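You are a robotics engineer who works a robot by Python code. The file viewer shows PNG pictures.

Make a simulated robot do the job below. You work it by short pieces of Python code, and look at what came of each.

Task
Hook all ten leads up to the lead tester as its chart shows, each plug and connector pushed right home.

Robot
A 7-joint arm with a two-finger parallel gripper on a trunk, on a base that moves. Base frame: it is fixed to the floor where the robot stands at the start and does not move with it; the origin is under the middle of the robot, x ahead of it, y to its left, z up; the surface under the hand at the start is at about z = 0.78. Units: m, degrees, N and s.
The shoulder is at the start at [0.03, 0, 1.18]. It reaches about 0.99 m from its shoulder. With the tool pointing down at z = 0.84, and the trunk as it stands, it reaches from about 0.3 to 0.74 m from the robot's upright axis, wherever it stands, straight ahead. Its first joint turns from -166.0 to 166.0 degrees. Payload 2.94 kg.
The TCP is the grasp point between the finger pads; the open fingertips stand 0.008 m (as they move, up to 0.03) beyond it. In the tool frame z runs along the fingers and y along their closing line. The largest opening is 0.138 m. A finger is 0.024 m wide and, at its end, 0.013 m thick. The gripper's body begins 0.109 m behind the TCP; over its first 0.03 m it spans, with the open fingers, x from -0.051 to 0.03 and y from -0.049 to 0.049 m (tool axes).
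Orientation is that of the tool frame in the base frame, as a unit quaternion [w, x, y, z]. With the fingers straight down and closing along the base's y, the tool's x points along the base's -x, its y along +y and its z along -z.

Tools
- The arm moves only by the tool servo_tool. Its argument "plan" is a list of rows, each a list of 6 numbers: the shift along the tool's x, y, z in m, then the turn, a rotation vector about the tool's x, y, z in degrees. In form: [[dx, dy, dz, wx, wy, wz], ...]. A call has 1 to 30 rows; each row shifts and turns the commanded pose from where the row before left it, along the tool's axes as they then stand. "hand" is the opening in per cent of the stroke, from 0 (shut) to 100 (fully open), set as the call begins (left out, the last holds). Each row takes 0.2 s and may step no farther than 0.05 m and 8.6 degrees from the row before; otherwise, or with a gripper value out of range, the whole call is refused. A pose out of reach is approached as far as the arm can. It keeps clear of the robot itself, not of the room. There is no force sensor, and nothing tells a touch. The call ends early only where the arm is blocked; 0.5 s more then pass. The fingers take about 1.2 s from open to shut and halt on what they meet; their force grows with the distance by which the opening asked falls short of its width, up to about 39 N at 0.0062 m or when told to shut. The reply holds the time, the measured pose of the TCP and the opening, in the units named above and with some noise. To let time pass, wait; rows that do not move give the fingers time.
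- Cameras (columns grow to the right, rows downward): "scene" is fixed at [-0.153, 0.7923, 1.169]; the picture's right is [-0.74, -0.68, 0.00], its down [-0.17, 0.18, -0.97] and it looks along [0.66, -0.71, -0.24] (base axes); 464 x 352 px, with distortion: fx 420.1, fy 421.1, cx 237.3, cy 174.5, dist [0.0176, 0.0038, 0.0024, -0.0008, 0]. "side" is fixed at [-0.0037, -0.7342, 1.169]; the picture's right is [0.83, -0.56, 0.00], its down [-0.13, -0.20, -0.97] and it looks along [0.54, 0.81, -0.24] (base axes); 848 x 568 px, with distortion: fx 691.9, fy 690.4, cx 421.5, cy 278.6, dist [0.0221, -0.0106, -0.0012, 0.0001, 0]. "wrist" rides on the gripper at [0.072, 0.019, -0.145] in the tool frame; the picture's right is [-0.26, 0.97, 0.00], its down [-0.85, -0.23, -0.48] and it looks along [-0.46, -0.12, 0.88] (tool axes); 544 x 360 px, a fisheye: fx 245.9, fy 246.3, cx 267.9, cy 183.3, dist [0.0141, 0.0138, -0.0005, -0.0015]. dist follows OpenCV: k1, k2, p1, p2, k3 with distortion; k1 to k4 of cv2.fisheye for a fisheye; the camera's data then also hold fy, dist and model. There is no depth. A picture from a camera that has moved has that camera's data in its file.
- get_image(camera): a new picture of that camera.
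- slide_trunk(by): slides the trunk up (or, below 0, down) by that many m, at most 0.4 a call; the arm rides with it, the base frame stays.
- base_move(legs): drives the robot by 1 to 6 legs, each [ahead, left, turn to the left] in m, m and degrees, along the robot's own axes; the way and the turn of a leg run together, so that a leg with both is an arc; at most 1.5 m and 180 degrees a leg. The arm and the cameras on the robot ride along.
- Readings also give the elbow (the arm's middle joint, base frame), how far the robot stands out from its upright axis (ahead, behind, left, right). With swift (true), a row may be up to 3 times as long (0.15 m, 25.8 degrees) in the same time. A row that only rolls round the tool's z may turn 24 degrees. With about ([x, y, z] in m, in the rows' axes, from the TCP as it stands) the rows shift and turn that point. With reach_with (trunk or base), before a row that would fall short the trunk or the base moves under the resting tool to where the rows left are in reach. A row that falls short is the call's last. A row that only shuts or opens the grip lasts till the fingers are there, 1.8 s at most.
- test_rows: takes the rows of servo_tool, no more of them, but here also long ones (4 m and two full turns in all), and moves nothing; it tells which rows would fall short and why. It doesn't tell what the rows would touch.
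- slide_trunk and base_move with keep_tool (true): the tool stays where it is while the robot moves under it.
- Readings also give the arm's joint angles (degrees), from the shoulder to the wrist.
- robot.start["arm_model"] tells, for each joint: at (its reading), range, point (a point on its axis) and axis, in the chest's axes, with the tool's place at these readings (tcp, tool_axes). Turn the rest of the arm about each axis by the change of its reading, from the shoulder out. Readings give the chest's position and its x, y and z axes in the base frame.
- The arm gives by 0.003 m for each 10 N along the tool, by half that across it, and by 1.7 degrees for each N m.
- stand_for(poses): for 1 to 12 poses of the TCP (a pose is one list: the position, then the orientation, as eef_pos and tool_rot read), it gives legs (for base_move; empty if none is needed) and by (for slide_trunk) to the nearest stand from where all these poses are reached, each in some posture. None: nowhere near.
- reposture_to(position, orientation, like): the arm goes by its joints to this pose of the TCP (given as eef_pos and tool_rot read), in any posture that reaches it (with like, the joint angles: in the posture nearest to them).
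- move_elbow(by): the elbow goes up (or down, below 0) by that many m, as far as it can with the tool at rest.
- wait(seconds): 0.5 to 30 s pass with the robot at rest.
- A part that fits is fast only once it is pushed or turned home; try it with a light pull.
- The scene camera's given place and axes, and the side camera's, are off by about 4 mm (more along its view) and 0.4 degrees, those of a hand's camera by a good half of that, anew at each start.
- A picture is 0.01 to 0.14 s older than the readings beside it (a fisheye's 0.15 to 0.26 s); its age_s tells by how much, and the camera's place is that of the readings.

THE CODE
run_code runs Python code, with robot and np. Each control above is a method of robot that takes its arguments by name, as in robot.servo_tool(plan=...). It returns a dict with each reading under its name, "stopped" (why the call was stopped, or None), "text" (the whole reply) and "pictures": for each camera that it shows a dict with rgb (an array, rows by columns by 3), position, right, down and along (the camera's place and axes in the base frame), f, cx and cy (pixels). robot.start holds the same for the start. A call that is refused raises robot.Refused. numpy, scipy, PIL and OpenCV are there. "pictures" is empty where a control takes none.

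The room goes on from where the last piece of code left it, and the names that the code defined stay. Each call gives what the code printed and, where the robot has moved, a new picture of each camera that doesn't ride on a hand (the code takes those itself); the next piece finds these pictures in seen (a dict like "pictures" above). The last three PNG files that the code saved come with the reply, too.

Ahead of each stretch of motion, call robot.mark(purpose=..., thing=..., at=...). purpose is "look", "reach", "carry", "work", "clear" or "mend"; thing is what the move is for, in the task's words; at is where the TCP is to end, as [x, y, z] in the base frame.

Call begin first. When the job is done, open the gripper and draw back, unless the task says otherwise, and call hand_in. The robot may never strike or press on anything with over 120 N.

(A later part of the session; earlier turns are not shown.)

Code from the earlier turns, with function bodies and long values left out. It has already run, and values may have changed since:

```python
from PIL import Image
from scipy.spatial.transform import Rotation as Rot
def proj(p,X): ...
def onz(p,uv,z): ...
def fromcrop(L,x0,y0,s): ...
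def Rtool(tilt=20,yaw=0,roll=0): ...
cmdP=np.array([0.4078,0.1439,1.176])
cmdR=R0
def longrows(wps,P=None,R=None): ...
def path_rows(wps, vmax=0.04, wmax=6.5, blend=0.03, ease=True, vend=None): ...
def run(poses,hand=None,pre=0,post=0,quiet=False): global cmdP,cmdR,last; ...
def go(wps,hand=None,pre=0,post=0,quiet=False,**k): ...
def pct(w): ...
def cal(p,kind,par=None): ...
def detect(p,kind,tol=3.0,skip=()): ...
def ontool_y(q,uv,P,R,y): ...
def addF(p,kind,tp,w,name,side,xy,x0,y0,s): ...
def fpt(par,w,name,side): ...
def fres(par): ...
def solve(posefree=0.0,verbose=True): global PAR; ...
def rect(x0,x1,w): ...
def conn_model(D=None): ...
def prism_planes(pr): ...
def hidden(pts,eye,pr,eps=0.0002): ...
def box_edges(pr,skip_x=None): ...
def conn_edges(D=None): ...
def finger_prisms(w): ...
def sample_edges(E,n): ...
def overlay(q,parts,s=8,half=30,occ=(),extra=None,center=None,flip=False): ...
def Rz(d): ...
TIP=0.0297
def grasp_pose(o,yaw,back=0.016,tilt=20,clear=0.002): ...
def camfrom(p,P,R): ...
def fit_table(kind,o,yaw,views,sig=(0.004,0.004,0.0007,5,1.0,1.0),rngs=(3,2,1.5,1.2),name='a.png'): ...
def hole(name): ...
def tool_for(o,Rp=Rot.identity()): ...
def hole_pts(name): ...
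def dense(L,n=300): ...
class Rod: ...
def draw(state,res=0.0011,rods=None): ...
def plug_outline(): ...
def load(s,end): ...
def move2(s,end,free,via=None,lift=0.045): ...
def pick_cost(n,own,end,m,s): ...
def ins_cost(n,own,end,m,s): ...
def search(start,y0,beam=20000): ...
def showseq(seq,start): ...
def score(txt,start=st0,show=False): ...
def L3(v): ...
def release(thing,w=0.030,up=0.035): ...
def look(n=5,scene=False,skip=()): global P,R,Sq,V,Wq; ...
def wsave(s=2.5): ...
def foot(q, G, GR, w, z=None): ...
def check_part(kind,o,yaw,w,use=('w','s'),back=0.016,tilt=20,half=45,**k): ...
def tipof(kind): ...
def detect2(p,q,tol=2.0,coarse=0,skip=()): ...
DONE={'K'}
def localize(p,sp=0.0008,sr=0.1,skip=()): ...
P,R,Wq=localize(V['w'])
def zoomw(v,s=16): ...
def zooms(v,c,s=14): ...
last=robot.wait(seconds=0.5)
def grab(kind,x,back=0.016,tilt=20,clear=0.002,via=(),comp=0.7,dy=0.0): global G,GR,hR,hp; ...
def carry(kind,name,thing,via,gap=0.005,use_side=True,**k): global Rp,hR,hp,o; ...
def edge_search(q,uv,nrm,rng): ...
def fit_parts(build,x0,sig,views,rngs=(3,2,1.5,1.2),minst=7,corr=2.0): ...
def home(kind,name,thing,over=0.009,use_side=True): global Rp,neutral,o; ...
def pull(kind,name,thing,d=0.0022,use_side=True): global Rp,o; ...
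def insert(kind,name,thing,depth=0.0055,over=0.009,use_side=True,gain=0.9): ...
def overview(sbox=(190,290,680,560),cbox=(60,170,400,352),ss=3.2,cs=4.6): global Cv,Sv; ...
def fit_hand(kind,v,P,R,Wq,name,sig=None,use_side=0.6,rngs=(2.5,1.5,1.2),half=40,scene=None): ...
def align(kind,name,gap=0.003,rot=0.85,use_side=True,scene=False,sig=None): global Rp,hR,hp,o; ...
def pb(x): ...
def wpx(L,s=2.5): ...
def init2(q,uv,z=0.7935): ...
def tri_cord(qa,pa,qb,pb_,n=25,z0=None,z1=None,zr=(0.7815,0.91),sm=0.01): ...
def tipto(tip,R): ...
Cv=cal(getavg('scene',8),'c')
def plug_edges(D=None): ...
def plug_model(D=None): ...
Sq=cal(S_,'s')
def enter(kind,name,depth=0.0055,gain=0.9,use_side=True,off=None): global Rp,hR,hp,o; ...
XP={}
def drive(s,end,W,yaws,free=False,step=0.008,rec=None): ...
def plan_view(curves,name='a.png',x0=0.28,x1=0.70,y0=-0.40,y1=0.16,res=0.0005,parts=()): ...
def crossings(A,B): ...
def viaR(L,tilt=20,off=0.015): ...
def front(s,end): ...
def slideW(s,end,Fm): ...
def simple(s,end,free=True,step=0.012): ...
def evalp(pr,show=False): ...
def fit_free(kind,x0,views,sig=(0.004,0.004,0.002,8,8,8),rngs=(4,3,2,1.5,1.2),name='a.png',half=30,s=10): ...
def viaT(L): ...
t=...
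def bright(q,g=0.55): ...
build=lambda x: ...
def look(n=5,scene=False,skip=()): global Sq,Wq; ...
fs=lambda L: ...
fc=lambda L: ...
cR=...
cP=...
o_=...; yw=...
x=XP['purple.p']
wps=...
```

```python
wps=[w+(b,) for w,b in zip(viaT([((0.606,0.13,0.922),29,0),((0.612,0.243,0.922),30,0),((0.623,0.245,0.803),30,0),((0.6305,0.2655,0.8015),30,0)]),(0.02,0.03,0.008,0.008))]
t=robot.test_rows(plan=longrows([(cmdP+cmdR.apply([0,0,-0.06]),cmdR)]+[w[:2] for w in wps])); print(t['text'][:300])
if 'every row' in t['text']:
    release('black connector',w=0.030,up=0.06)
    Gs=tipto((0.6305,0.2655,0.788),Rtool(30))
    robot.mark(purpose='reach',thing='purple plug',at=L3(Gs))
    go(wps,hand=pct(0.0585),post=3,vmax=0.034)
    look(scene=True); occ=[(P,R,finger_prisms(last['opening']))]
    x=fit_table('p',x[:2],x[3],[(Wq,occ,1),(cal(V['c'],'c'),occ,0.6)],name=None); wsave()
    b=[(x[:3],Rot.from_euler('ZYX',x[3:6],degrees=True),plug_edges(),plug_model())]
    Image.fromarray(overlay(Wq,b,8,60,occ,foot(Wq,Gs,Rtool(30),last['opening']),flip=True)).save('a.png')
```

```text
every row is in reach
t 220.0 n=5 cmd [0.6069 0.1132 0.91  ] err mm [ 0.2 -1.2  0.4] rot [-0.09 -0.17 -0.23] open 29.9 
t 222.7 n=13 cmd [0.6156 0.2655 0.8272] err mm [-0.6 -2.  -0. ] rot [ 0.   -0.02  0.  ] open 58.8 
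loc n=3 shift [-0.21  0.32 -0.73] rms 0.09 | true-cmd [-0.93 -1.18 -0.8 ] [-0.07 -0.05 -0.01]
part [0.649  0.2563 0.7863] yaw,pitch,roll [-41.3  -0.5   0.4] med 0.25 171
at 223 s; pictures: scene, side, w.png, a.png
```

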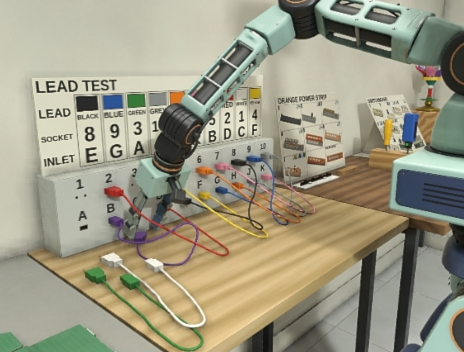

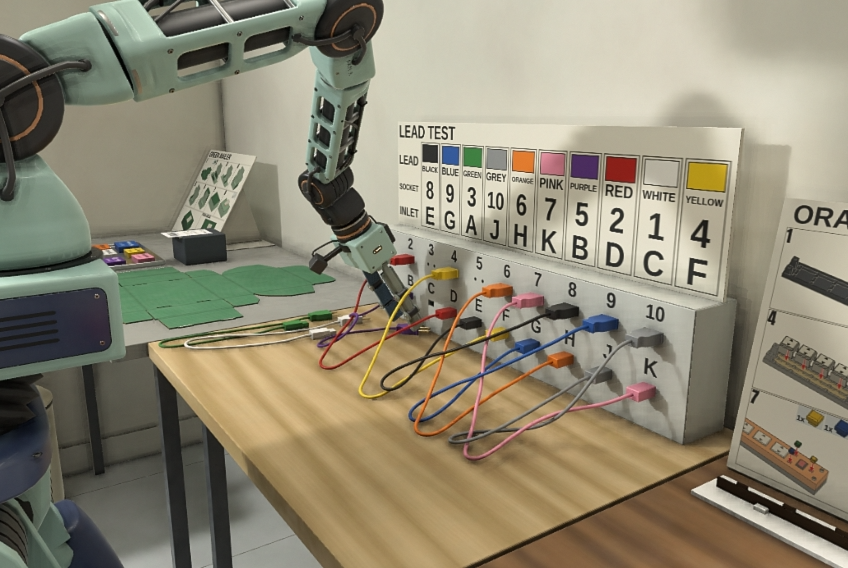

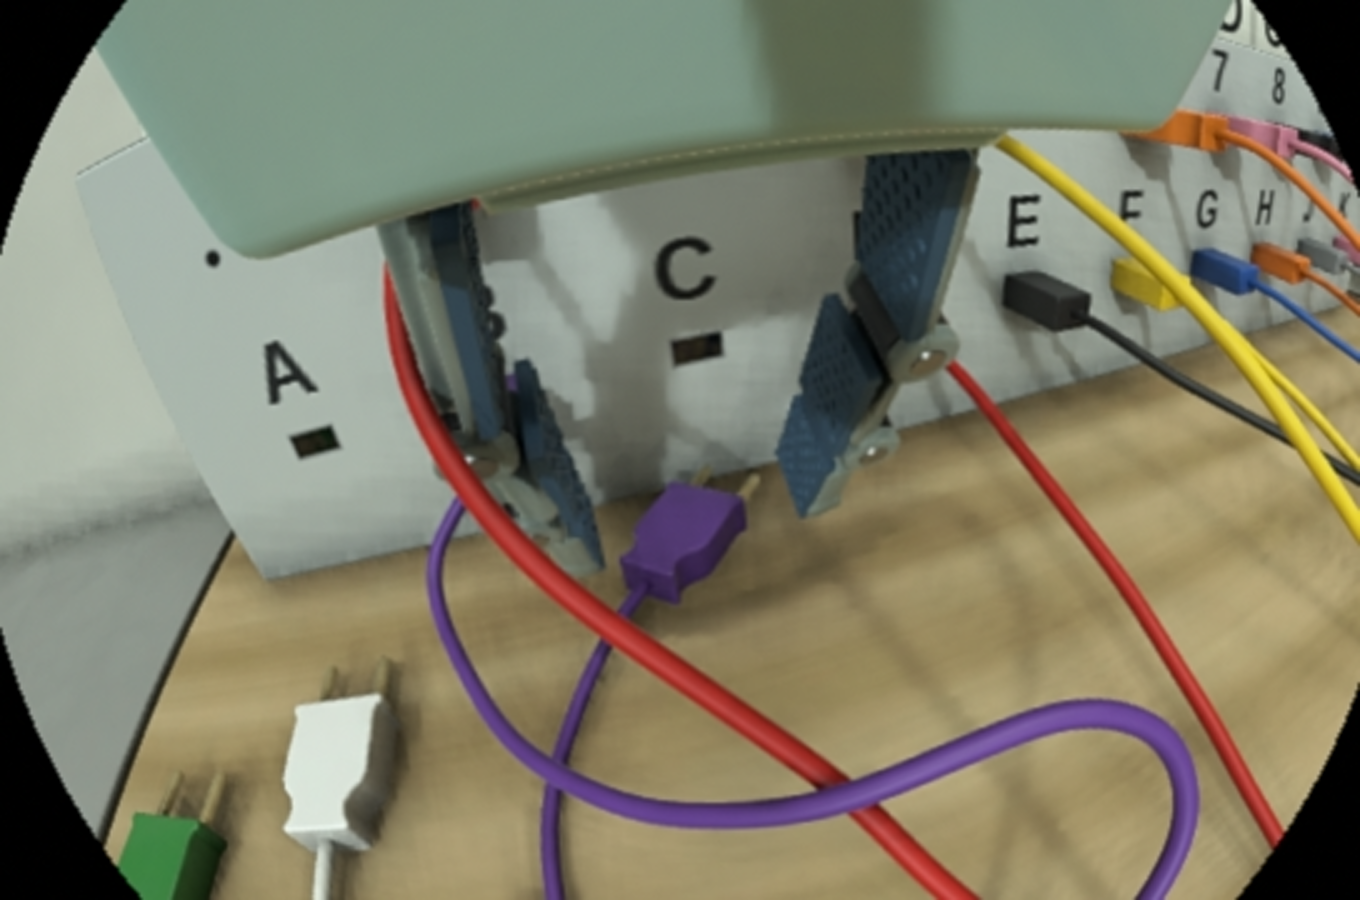

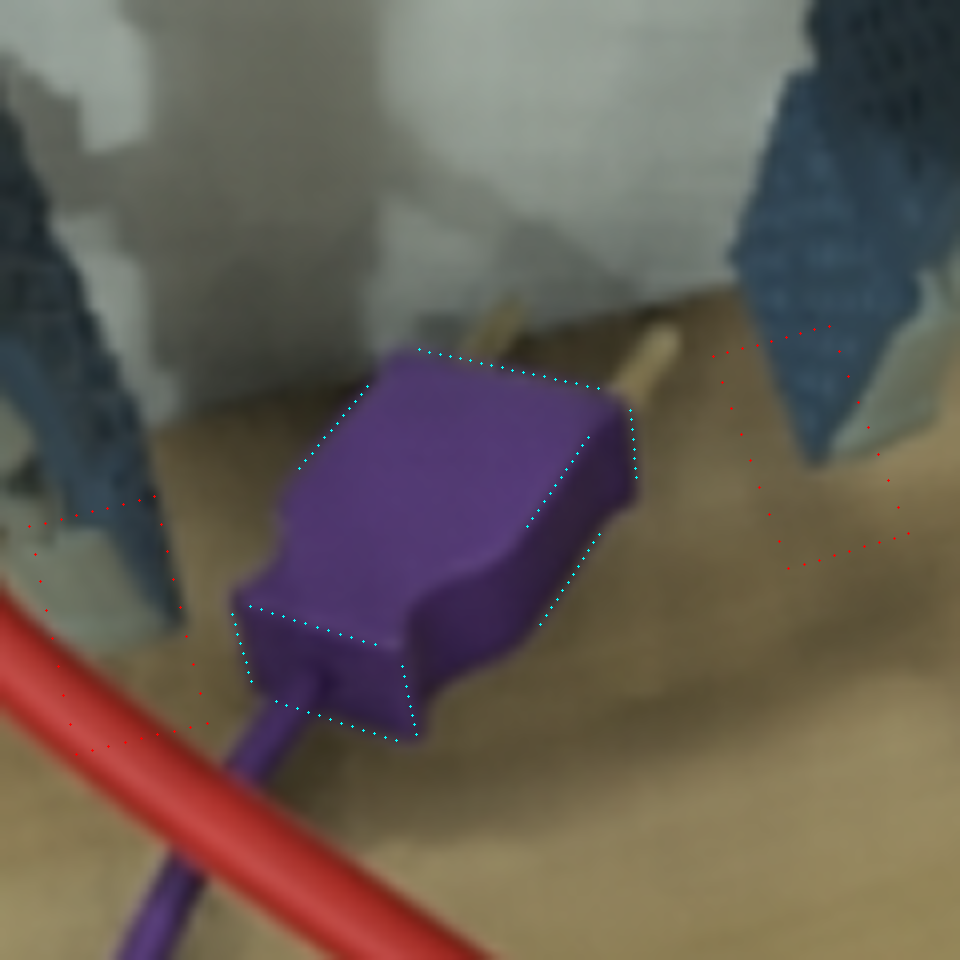

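```python
def tip_y(uv):
    # where the ray meets the plane tool x=+0.012 (rear face of the finger)
    a=onz(Wq,wpx([uv]),0.80)[0]; b=onz(Wq,wpx([uv]),0.85)[0]; a,b=R.inv().apply(a-P),R.inv().apply(b-P)
    t=(0.012-a[0])/(b[0]-a[0]); return a+t*(b-a)
print(tip_y((604,571))*1000,tip_y((803,518))*1000,last['opening']*500)
for s in (1,-1):
    u=proj(Wq,np.array([P+R.apply([0.012,s*last['opening']/2,TIP])]))[0]; print(s,(544-0.5-u[0])*2.5,(360-0.5-u[1])*2.5)
print('corner',x[:3]+Rz(x[3]).apply([-0.0404,0.0093,0]),'P',P)
```

```text
[12.     30.4052 30.1553] [ 12.     -31.2144  29.3691] 29.4
1 607.6298800299126 570.2541639083248
-1 797.7802385970439 520.4518484585334
corner [0.6248 0.2899 0.7863] P [0.6147 0.2643 0.8264]
at 223 s; pictures: none, as the robot has not moved
```

```python
robot.mark(purpose='work',thing='nudge the purple plug straight',at=L3(tipto((0.613,0.245,0.7878),Rtool(30,3))))
go([(tipto((0.6305,0.267,0.7882),Rtool(30)),Rtool(30)),(tipto((0.613,0.245,0.7882),Rtool(30,3)),Rtool(30,3))],post=3,vmax=0.009,blend=0.002)
look(scene=True); wsave()
```

```text
t 224.8 n=10 cmd [0.5982 0.2442 0.8139] err mm [-0.3 -0.2  1.1] rot [ 0.23 -0.15  0.15] open 58.8 
loc n=3 shift [-0.14 -0.98 -0.7 ] rms 0.05 | true-cmd [-0.08 -0.25 -0.51] [ 0.08 -0.14  0.14]
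at 225 s; pictures: scene, side, w.png
```

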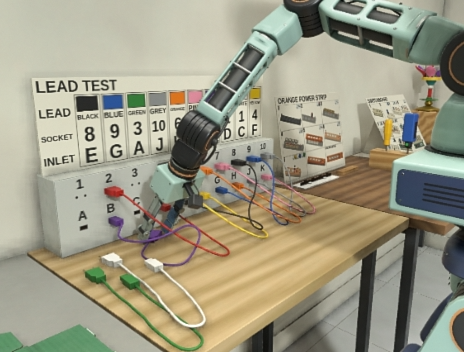

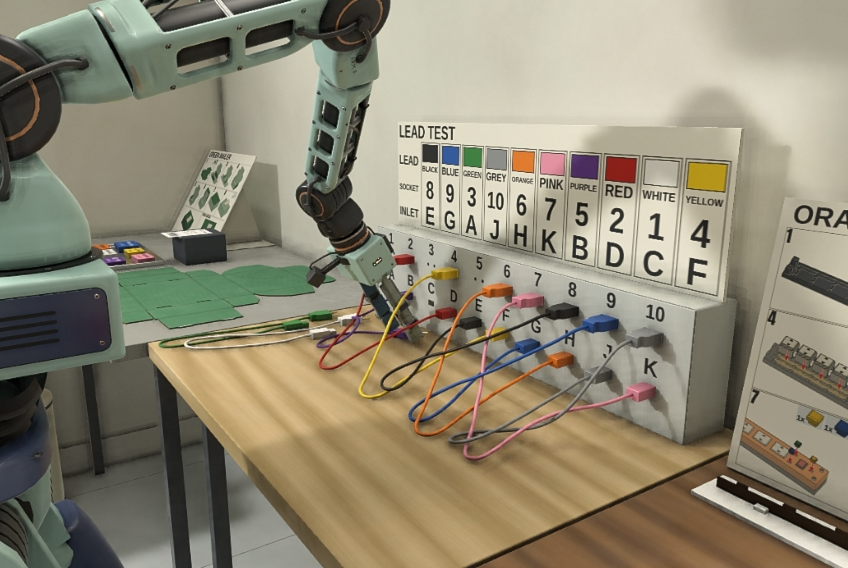

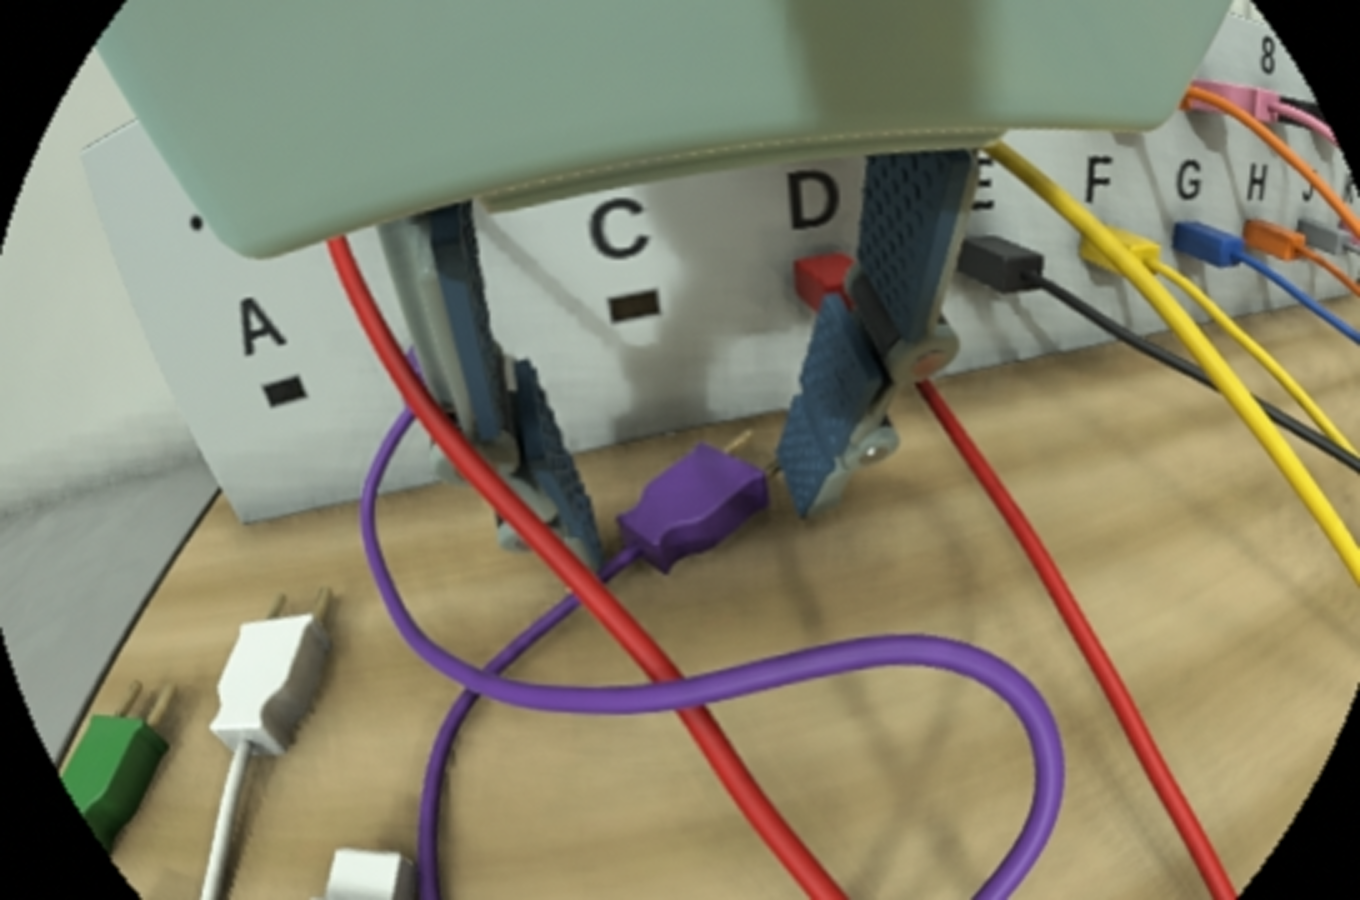

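```python
o_,yw=init2(Wq,wpx([(735,460),(641,533)]),z=0.793); print(o_,yw)
occ=[(P,R,finger_prisms(last['opening']))]
x=fit_free('p',[o_[0],o_[1],0.7863,yw,0,0],[(Wq,occ,1),(cal(V['c'],'c'),occ,0.5),(Sq,occ,0.5)],sig=(0.004,0.004,0.0007,6,2,2),half=40,s=8)
print('cord',np.round(onz(Wq,wpx([(637,553),(600,580),(540,627),(480,685),(445,745),(428,820)]),0.784),3))
overview(sbox=(290,235,470,385),cbox=(80,160,240,290),ss=7,cs=8)
```

```text
[0.6261 0.2281] -52.76877011967336
part [0.6269 0.2291 0.7873] ypr [-56.2  -2.6   0.6] sd [0.68 0.41 0.51] [1.7 1.2 0.8] med 0.41 186
cord [[0.603 0.264 0.784]
 [0.595 0.276 0.784]
 [0.581 0.293 0.784]
 [0.565 0.309 0.784]
 [0.548 0.317 0.784]
 [0.528 0.32  0.784]]
at 225 s; pictures: a.png, b.png, c.png
```

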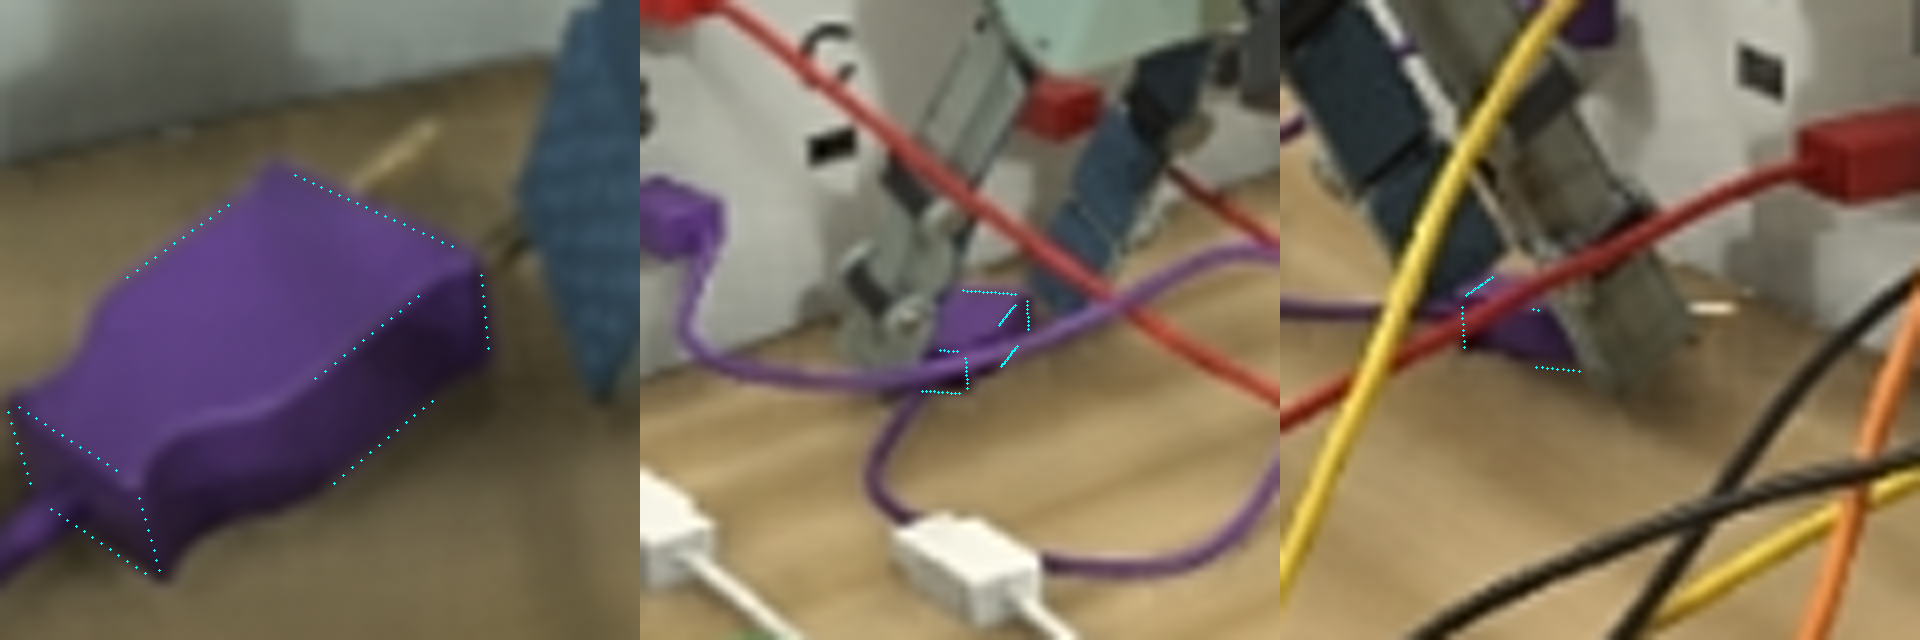

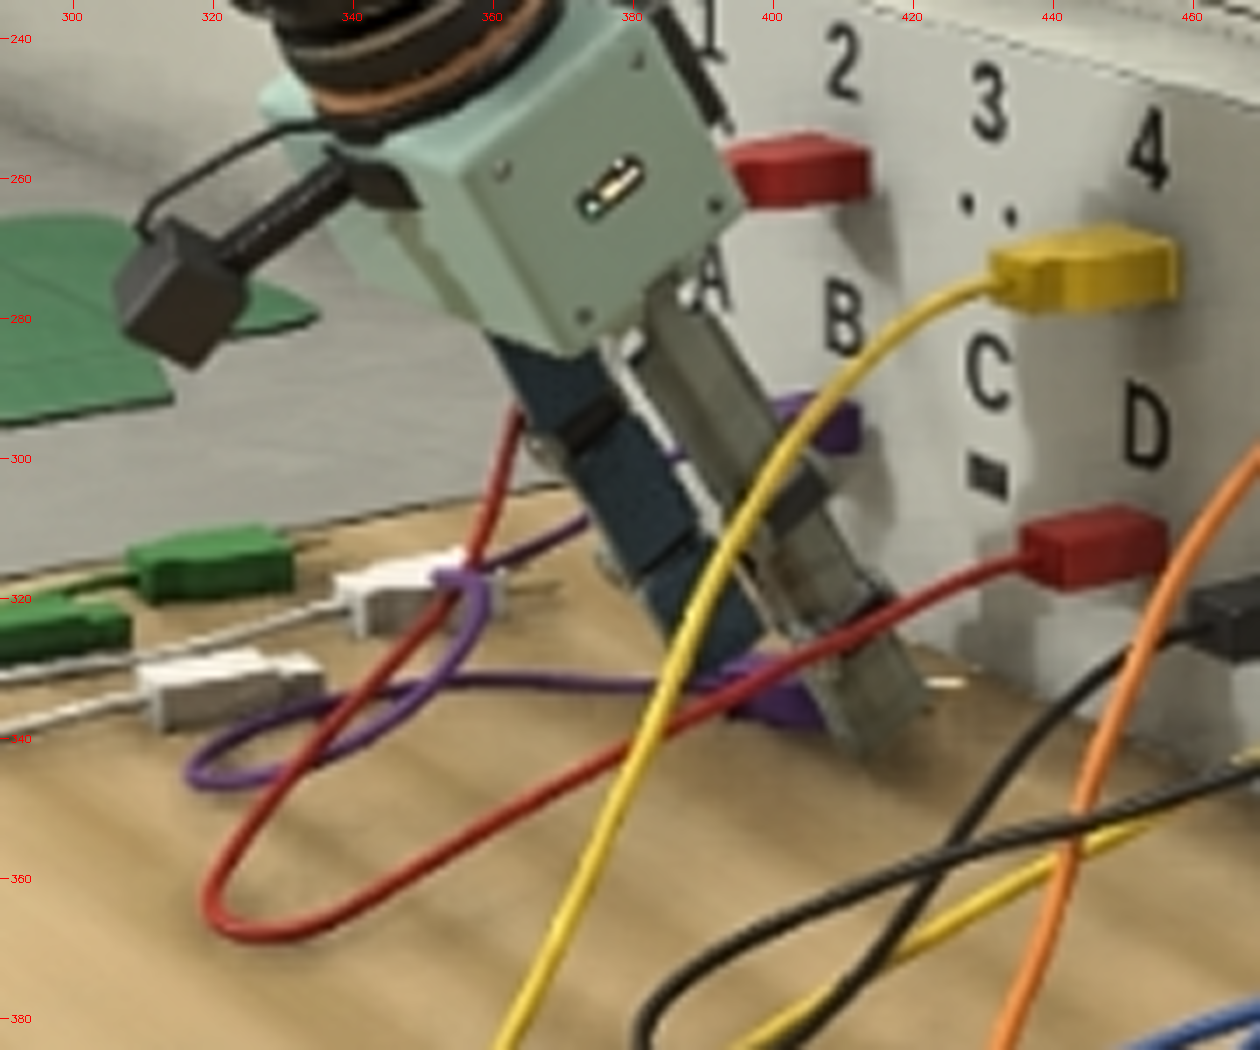

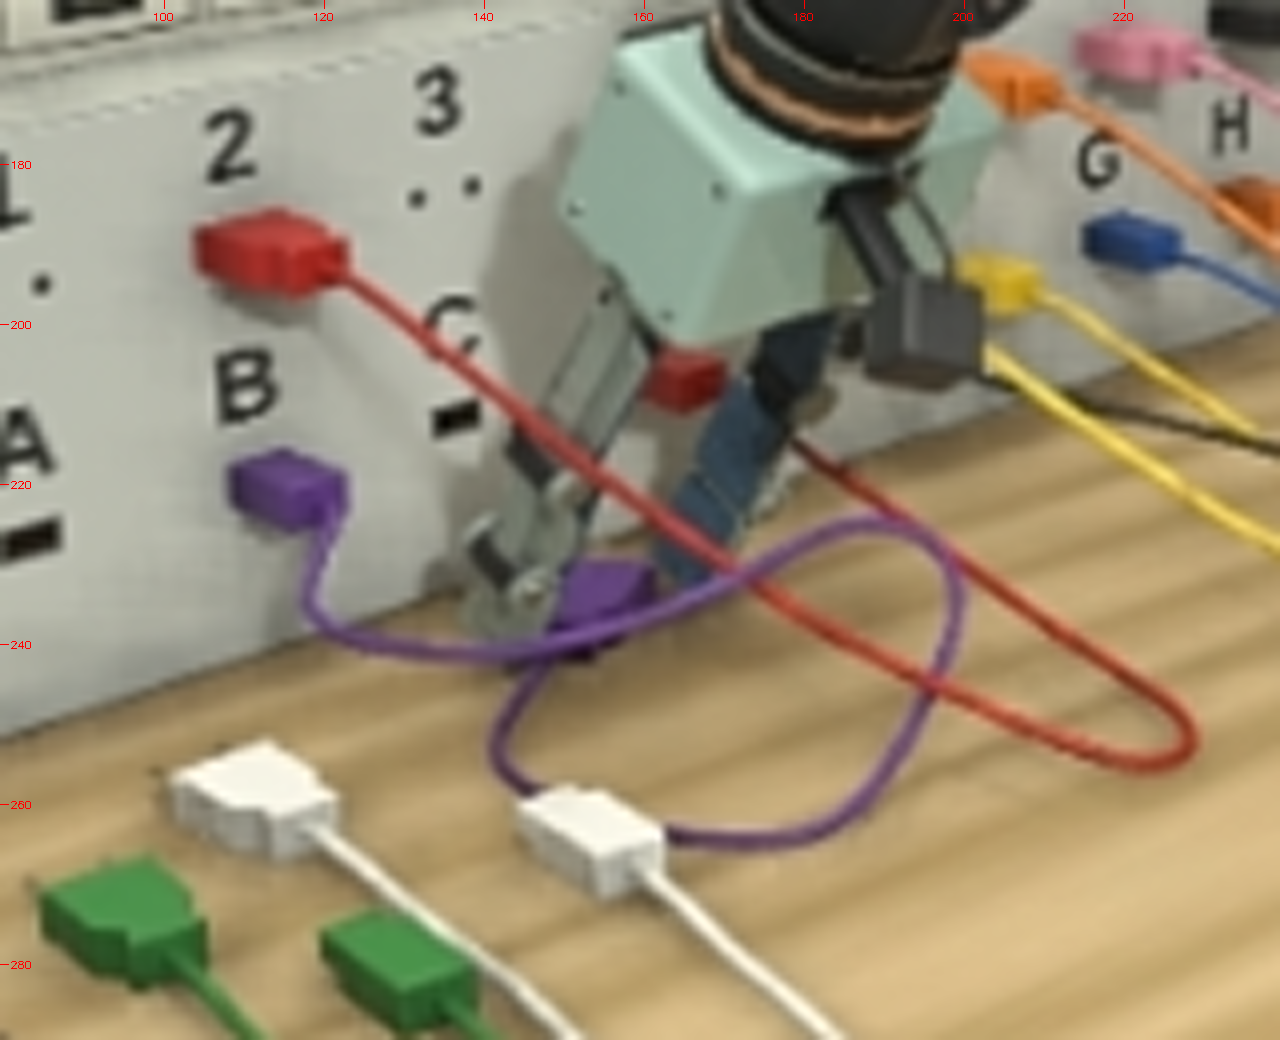

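```python
wps=[w+(b,) for w,b in zip(viaT([((0.599,0.244,0.7882),30,3),((0.602,0.2445,0.803),29,0),((0.604,0.245,0.804),19,-56)]),(0.002,0.003,0.008))]
t=robot.test_rows(plan=longrows([w[:2] for w in wps]+viaT([((0.61,0.24,0.786),18,-68)]))); print(t['text'][:300])
if 'every row' in t['text']:
    robot.mark(purpose='reach',thing='purple plug',at=L3(tipto((0.606,0.244,0.786),Rtool(19,-58))))
    go(wps,post=3,vmax=0.011,wmax=7)
    look(scene=True); wsave(); print(last['joint angles'])
```

```text
every row is in reach
t 228.1 n=16 cmd [0.5986 0.253  0.8321] err mm [ 0.  -0.   0.5] rot [-0.06 -0.02 -0.15] open 58.8 
loc n=0 shift [0. 0. 0.] rms -1.00 | true-cmd [ 0.88  0.5  -0.08] [-0.16 -0.11 -0.06]
[-6.4, 75.0, 49.2, 70.2, 104.1, -69.8, -54.1]
at 228 s; pictures: scene, side, w.png
```

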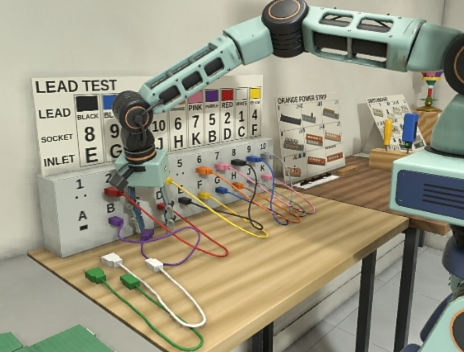

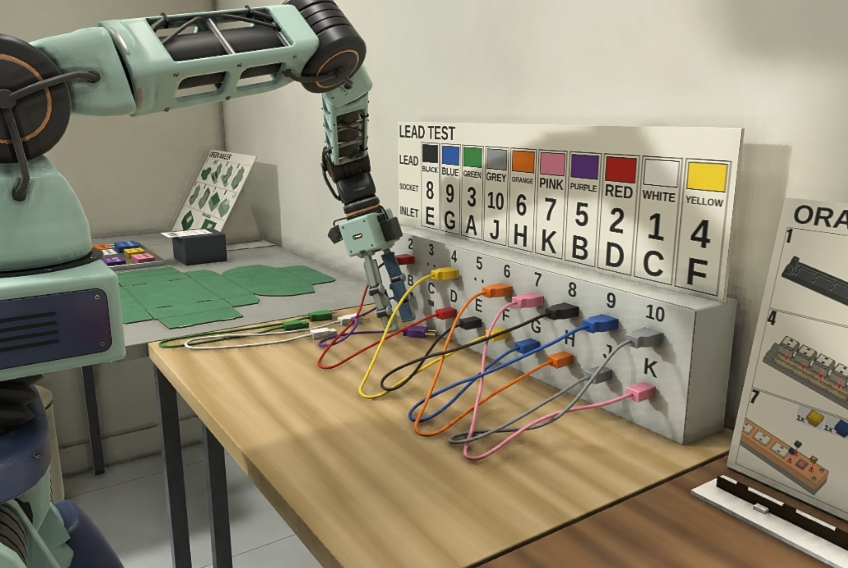

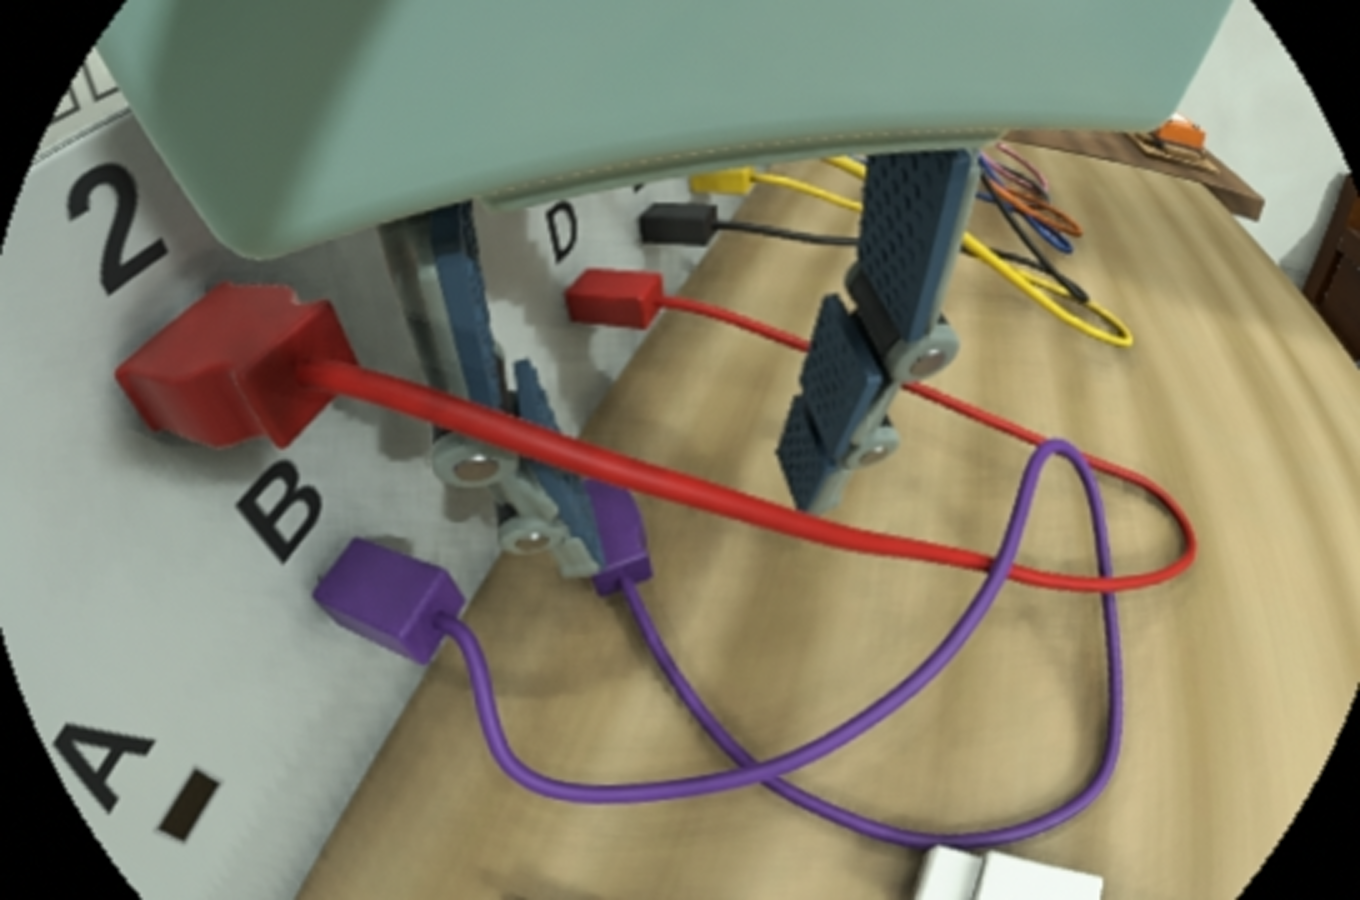

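```python
occ=[(P,R,finger_prisms(last['opening']))]; Cq=cal(V['c'],'c')
b_=onz(Wq,wpx([(622,568)]),0.793)[0]; print(b_)
best=None
for yw in (-58,-52,-46):
    o_=b_+Rz(yw).apply([0.0404,0,0])
    xx=fit_free('p',[o_[0],o_[1],0.7863,yw,0,0],[(Wq,occ,1),(Cq,occ,0.6),(Sq,occ,0.8)],sig=(0.004,0.004,0.0005,6,1,1),half=32,s=10,name='a.png' if yw==-52 else None)
    if yw==-52: x=xx
def grip_pts(w):
    pts=[]
    for s in (1,-1):
        for sl in np.arange(0,0.139,0.003):
            if sl<0.066: xo,y0,y1=0.0122,w/2,w/2+0.0135
            else: f=(sl-0.075)/0.064; xo,y0,y1=0.013,w/2,(w/2+0.022)*(1-f)+0.045*f
            for a in (-xo,0,xo):
                for yy in (y0,y1): pts.append([a,s*yy,TIP-sl])
        for sc,yc,r in ((0.037,w/2+0.0145,0.0095),(0.075,w/2+0.017,0.010)):
            for a in np.linspace(-0.015,0.015,5):
                for th in np.linspace(0,2*np.pi,12,endpoint=False): pts.append([a,s*(yc+r*np.cos(th)),TIP-sc+r*np.sin(th)])
    for z in np.arange(-0.109,-0.18,-0.01):
        for a in np.linspace(-0.051,0.03,17):
            for yy in (np.linspace(-0.049,0.049,21) if z==-0.109 or a in(-0.051,0.03) else (-0.049,0.049)): pts.append([a,yy,z])
    return np.array(pts)
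def boxd(X,lo,hi): return np.linalg.norm(np.maximum(np.maximum(np.array(lo)-X,X-np.array(hi)),0),axis=1)-np.maximum(np.minimum(X-np.array(lo),np.array(hi)-X).min(1),0)
def obstacles():
    ob={'face':([0.6704,-0.28,0.7],[0.8,0.43,0.948])}
    for n in DONE:
        h=hole(n)
        if isinstance(n,str): ob[n]=(h-[0.031,0.0097,0.0065],h+[0,0.0097,0.0065]); ob[n+'r']=(h-[0.041,0.002,0.003],h+[0,0.002,0.002])
        else: ob[n]=(h-[0.028,0.014,0.0066],h+[0,0.014,0.0066]); ob['%dt'%n]=(h-[0.0404,0.0093,0.0066],h+[0,0.0093,0.0066]); ob['%dr'%n]=(h-[0.05,0.002,0.003],h+[0,0.002,0.002])
    return ob
def clear_of(G,GR,w):
    X=G+GR.apply(grip_pts(w)); d={k:boxd(X,*v).min() for k,v in obstacles().items()}
    return sorted(((round(v*1000,1),str(k)) for k,v in d.items()))[:3]
for back in (0.0165,0.021):
    for tilt in (15,20,25,30,35,40,45,50):
        print(back,tilt,clear_of(*grasp_pose(x[:2],x[3],back,tilt,0.0017),0.033))
```

```text
[0.6221 0.2651 0.793 ]
part [0.6504 0.234  0.7862] ypr [-48.4  -0.5   0.4] sd [0.36 0.38 0.3 ] [0.7 0.6 0.8] med 0.29 246
part [0.6505 0.234  0.7862] ypr [-48.3  -0.5   0.4] sd [0.35 0.37 0.29] [0.7 0.6 0.8] med 0.27 245
part [0.6506 0.2341 0.7862] ypr [-48.   -0.5   0.5] sd [0.35 0.38 0.29] [0.7 0.6 0.8] med 0.27 244
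0.0165 15 [(np.float64(-14.5), 'face'), (np.float64(-2.4), '2t'), (np.float64(-0.0), '2')]
0.0165 20 [(np.float64(-6.0), 'face'), (np.float64(-4.9), '2t'), (np.float64(-1.6), '2')]
0.0165 25 [(np.float64(-6.1), '2t'), (np.float64(-2.4), '2'), (np.float64(-1.5), '2r')]
0.0165 30 [(np.float64(-5.7), '2t'), (np.float64(-0.3), '2r'), (np.float64(0.3), 'B')]
0.0165 35 [(np.float64(-1.2), '2t'), (np.float64(1.0), 'B'), (np.float64(1.7), 'Br')]
0.0165 40 [(np.float64(-1.8), 'Br'), (np.float64(2.1), 'B'), (np.float64(2.3), 'face')]
0.0165 45 [(np.float64(-0.5), 'Br'), (np.float64(1.3), 'B'), (np.float64(2.8), 'face')]
0.0165 50 [(np.float64(0.4), 'Br'), (np.float64(1.3), 'B'), (np.float64(3.3), 'face')]
0.021 15 [(np.float64(-11.5), 'face'), (np.float64(-5.0), '2t'), (np.float64(-1.1), '2')]
0.021 20 [(np.float64(-3.7), '2t'), (np.float64(-3.0), 'face'), (np.float64(0.7), '2')]
0.021 25 [(np.float64(-3.4), '2t'), (np.float64(-0.7), '2'), (np.float64(0.2), '2r')]
0.021 30 [(np.float64(-4.8), '2t'), (np.float64(-1.4), '2r'), (np.float64(2.3), 'B')]
0.021 35 [(np.float64(1.2), '2t'), (np.float64(1.2), 'Br'), (np.float64(2.3), 'B')]
0.021 40 [(np.float64(0.6), 'Br'), (np.float64(2.4), 'B'), (np.float64(5.3), 'face')]
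0.021 45 [(np.float64(-0.1), 'Br'), (np.float64(2.6), 'B'), (np.float64(5.8), 'face')]
0.021 50 [(np.float64(-0.3), 'Br'), (np.float64(3.9), 'B'), (np.float64(6.3), 'face')]
at 228 s; pictures: a.png
```

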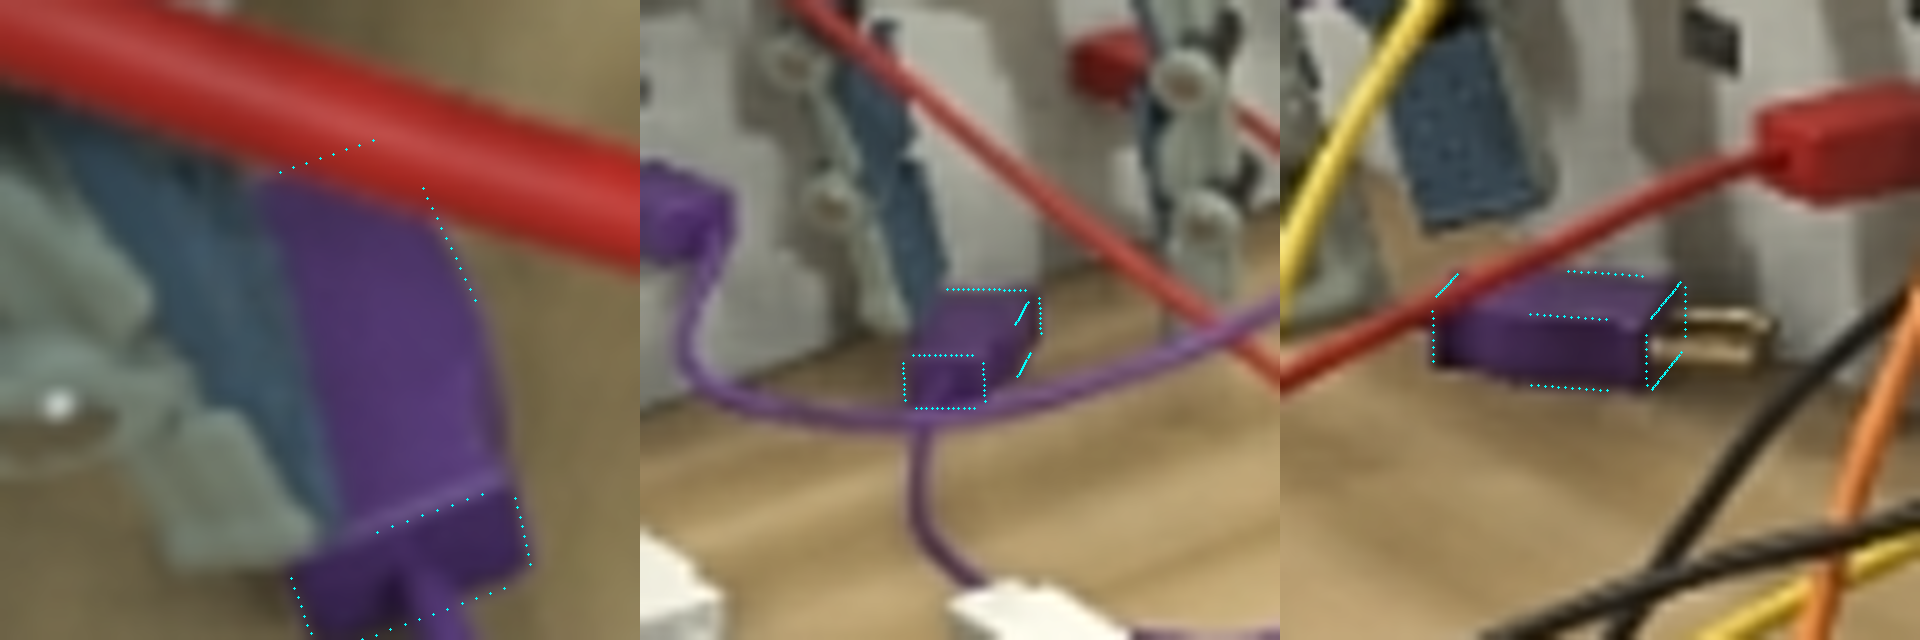

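```python
def wide_pose(x,back,tilt,w,yaw,gapl=0.0025,up=0):
    G,GR=grasp_pose(x[:2],x[3],back,tilt,0.0017); tip=G+GR.apply([0,0,TIP])
    padc=tip+Rz(x[3]).apply([0,0.014+gapl,0]); Rr=Rtool(tilt,yaw)
    return tipto(padc-Rz(yaw).apply([0,w/2,0])+[0,0,up],Rr),Rr
for w in (0.059,0.075,0.09):
  for back in (0.019,0.022):
    for tilt in (15,20,25,30):
        print(w,back,tilt,[(float(a),b) for a,b in clear_of(*wide_pose(x,back,tilt,w,-50),w)],'| up',[(float(a),b) for a,b in clear_of(*wide_pose(x,back,tilt,w,-50,up=0.015),w)][:1])
print('now',clear_of(P,R,0.0588))
```

```text
0.059 0.019 15 [(-3.2, 'face'), (2.0, '2t'), (4.9, '2r')] | up [(-1.3, 'face')]
0.059 0.019 20 [(0.9, 'face'), (1.2, '2r'), (1.6, '2t')] | up [(-1.9, '2t')]
0.059 0.019 25 [(0.0, '2t'), (1.9, 'B'), (2.5, '2r')] | up [(-1.1, '2r')]
0.059 0.019 30 [(-1.1, '2t'), (0.0, 'B'), (1.4, '2r')] | up [(-0.6, '2r')]
0.059 0.022 15 [(-1.3, 'face'), (-0.1, '2t'), (5.8, '2r')] | up [(-1.0, 'face')]
0.059 0.022 20 [(-0.8, '2r'), (1.1, '2t'), (2.9, 'face')] | up [(-0.3, '2t')]
0.059 0.022 25 [(0.3, '2r'), (0.7, 'B'), (2.0, '2t')] | up [(-1.7, '2t')]
0.059 0.022 30 [(-0.3, '2t'), (1.4, 'B'), (2.0, '2r')] | up [(-1.2, '2r')]
0.075 0.019 15 [(-1.3, 'face'), (5.7, '2r'), (5.8, '2t')] | up [(-1.3, 'face')]
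0.075 0.019 20 [(0.9, 'face'), (5.0, '2r'), (5.8, '2t')] | up [(0.9, 'face')]
0.075 0.019 25 [(1.9, 'B'), (2.8, 'face'), (4.3, '2t')] | up [(0.7, '2r')]
0.075 0.019 30 [(-0.8, 'B'), (3.1, 'face'), (3.9, '2t')] | up [(2.1, '2r')]
0.075 0.022 15 [(0.7, 'face'), (5.1, '2t'), (6.4, '2r')] | up [(0.7, 'face')]
0.075 0.022 20 [(2.9, 'face'), (4.0, '2r'), (4.1, 'B')] | up [(2.2, '2t')]
0.075 0.022 25 [(0.4, 'B'), (4.8, 'face'), (4.9, '2r')] | up [(1.7, '2r')]
0.075 0.022 30 [(1.2, 'B'), (3.8, '2t'), (4.1, 'Br')] | up [(0.6, '2r')]
0.09 0.019 15 [(-1.3, 'face'), (10.1, 'B'), (10.6, '2r')] | up [(-1.3, 'face')]
0.09 0.019 20 [(0.9, 'face'), (5.8, 'B'), (10.1, '2r')] | up [(0.9, 'face')]
0.09 0.019 25 [(1.4, 'B'), (2.8, 'face'), (9.3, '2t')] | up [(2.8, 'face')]
0.09 0.019 30 [(-1.6, 'B'), (3.1, 'face'), (5.2, 'Br')] | up [(3.1, 'face')]
0.09 0.022 15 [(0.7, 'face'), (8.2, 'B'), (9.6, '2t')] | up [(0.7, 'face')]
0.09 0.022 20 [(2.9, 'face'), (4.0, 'B'), (9.3, '2r')] | up [(2.9, 'face')]
0.09 0.022 25 [(0.4, 'B'), (4.8, 'face'), (8.4, 'Br')] | up [(4.8, '2r')]
0.09 0.022 30 [(0.4, 'B'), (4.0, 'Br'), (5.1, 'face')] | up [(4.7, '2r')]
now [(np.float64(3.6), '2r'), (np.float64(7.5), '2t'), (np.float64(11.1), 'B')]
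at 228 s; pictures: none, as the robot has not moved
```

```python
out=[]
for w in (0.059,0.07,0.08):
  for yaw in (-30,-36,-42,-48):
    for back in (0.020,0.023):
      for tilt in (16,19,22,25):
        c=min(clear_of(*wide_pose(x,back,tilt,w,yaw,up=u),w)[0] for u in (0,0.008,0.016))
        out.append((float(c[0]),c[1],w,yaw,back,tilt))
for w in (0.059,0.07,0.08):
    print([o_ for o_ in sorted(out,reverse=True) if o_[2]==w][:6])
```

```text
[(6.6, 'face', 0.059, -30, 0.023, 25), (6.4, 'face', 0.059, -30, 0.023, 22), (6.2, 'face', 0.059, -30, 0.023, 19), (6.1, 'face', 0.059, -36, 0.023, 25), (5.9, 'face', 0.059, -36, 0.023, 22), (5.7, 'face', 0.059, -36, 0.023, 19)]
[(6.6, 'face', 0.07, -30, 0.023, 25), (6.4, 'face', 0.07, -30, 0.023, 22), (6.2, 'face', 0.07, -30, 0.023, 19), (6.1, 'face', 0.07, -36, 0.023, 25), (6.0, 'face', 0.07, -30, 0.023, 16), (5.9, 'face', 0.07, -36, 0.023, 22)]
[(6.6, 'face', 0.08, -30, 0.023, 25), (6.4, 'face', 0.08, -30, 0.023, 22), (6.2, 'face', 0.08, -30, 0.023, 19), (6.1, 'face', 0.08, -36, 0.023, 25), (6.0, 'face', 0.08, -30, 0.023, 16), (5.9, 'face', 0.08, -36, 0.023, 22)]
at 228 s; pictures: none, as the robot has not moved
```

```python
Gl,GRl=wide_pose(x,0.023,20,0.0588,-36,gapl=0.0035)
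rows=path_rows([(Gl+[0,0,0.015],GRl)],vmax=0.012,wmax=6)
print([clear_of(p,r,0.0588)[0] for p,r in rows])
run(rows,post=3)
look(scene=True); occ=[(P,R,finger_prisms(last['opening']))]; Cq=cal(V['c'],'c')
x=fit_free('p',x,[(Wq,occ,1),(Cq,occ,0.5),(Sq,occ,0.7)],sig=(0.003,0.003,0.0005,4,1,1),name=None); wsave()
b=[(x[:3],Rot.from_euler('ZYX',x[3:6],degrees=True),plug_edges(),plug_model())]
Image.fromarray(overlay(Wq,b,8,55,occ,foot(Wq,P-[0,0,0.015],R,last['opening']),flip=True)).save('a.png')
pad=P+R.apply([0,last['opening']/2,TIP]); print('pad in plug frame',Rz(x[3]).inv().apply(pad-x[:3])*1000, clear_of(P,R,0.0588),clear_of(P-[0,0,0.015],R,0.0588))
```

```text
[(np.float64(4.5), '2r'), (np.float64(4.8), '2r'), (np.float64(5.8), '2r'), (np.float64(6.7), 'face'), (np.float64(5.0), 'face')]
t 229.8 n=8 cmd [0.6227 0.245  0.8287] err mm [ 0.4 -0.4 -0.1] rot [-0.34 -0.1   0.12] open 58.8 
loc n=1 shift [-0.41 -0.42 -1.14] rms 0.01 | true-cmd [ 0.58 -0.02 -2.42] [-0.42 -0.15  0.04]
part [0.6496 0.2348 0.786 ] ypr [-48.3  -0.6   0.4] sd [0.25 0.28 0.31] [0.5 0.7 0.7] med 0.26 271
pad in plug frame [-21.2952  17.9322  12.3265] [(np.float64(4.4), 'face'), (np.float64(6.9), '2t'), (np.float64(7.2), '2r')] [(np.float64(4.4), 'face'), (np.float64(6.8), '2t'), (np.float64(7.0), 'B')]
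at 230 s; pictures: scene, side, w.png, a.png
```

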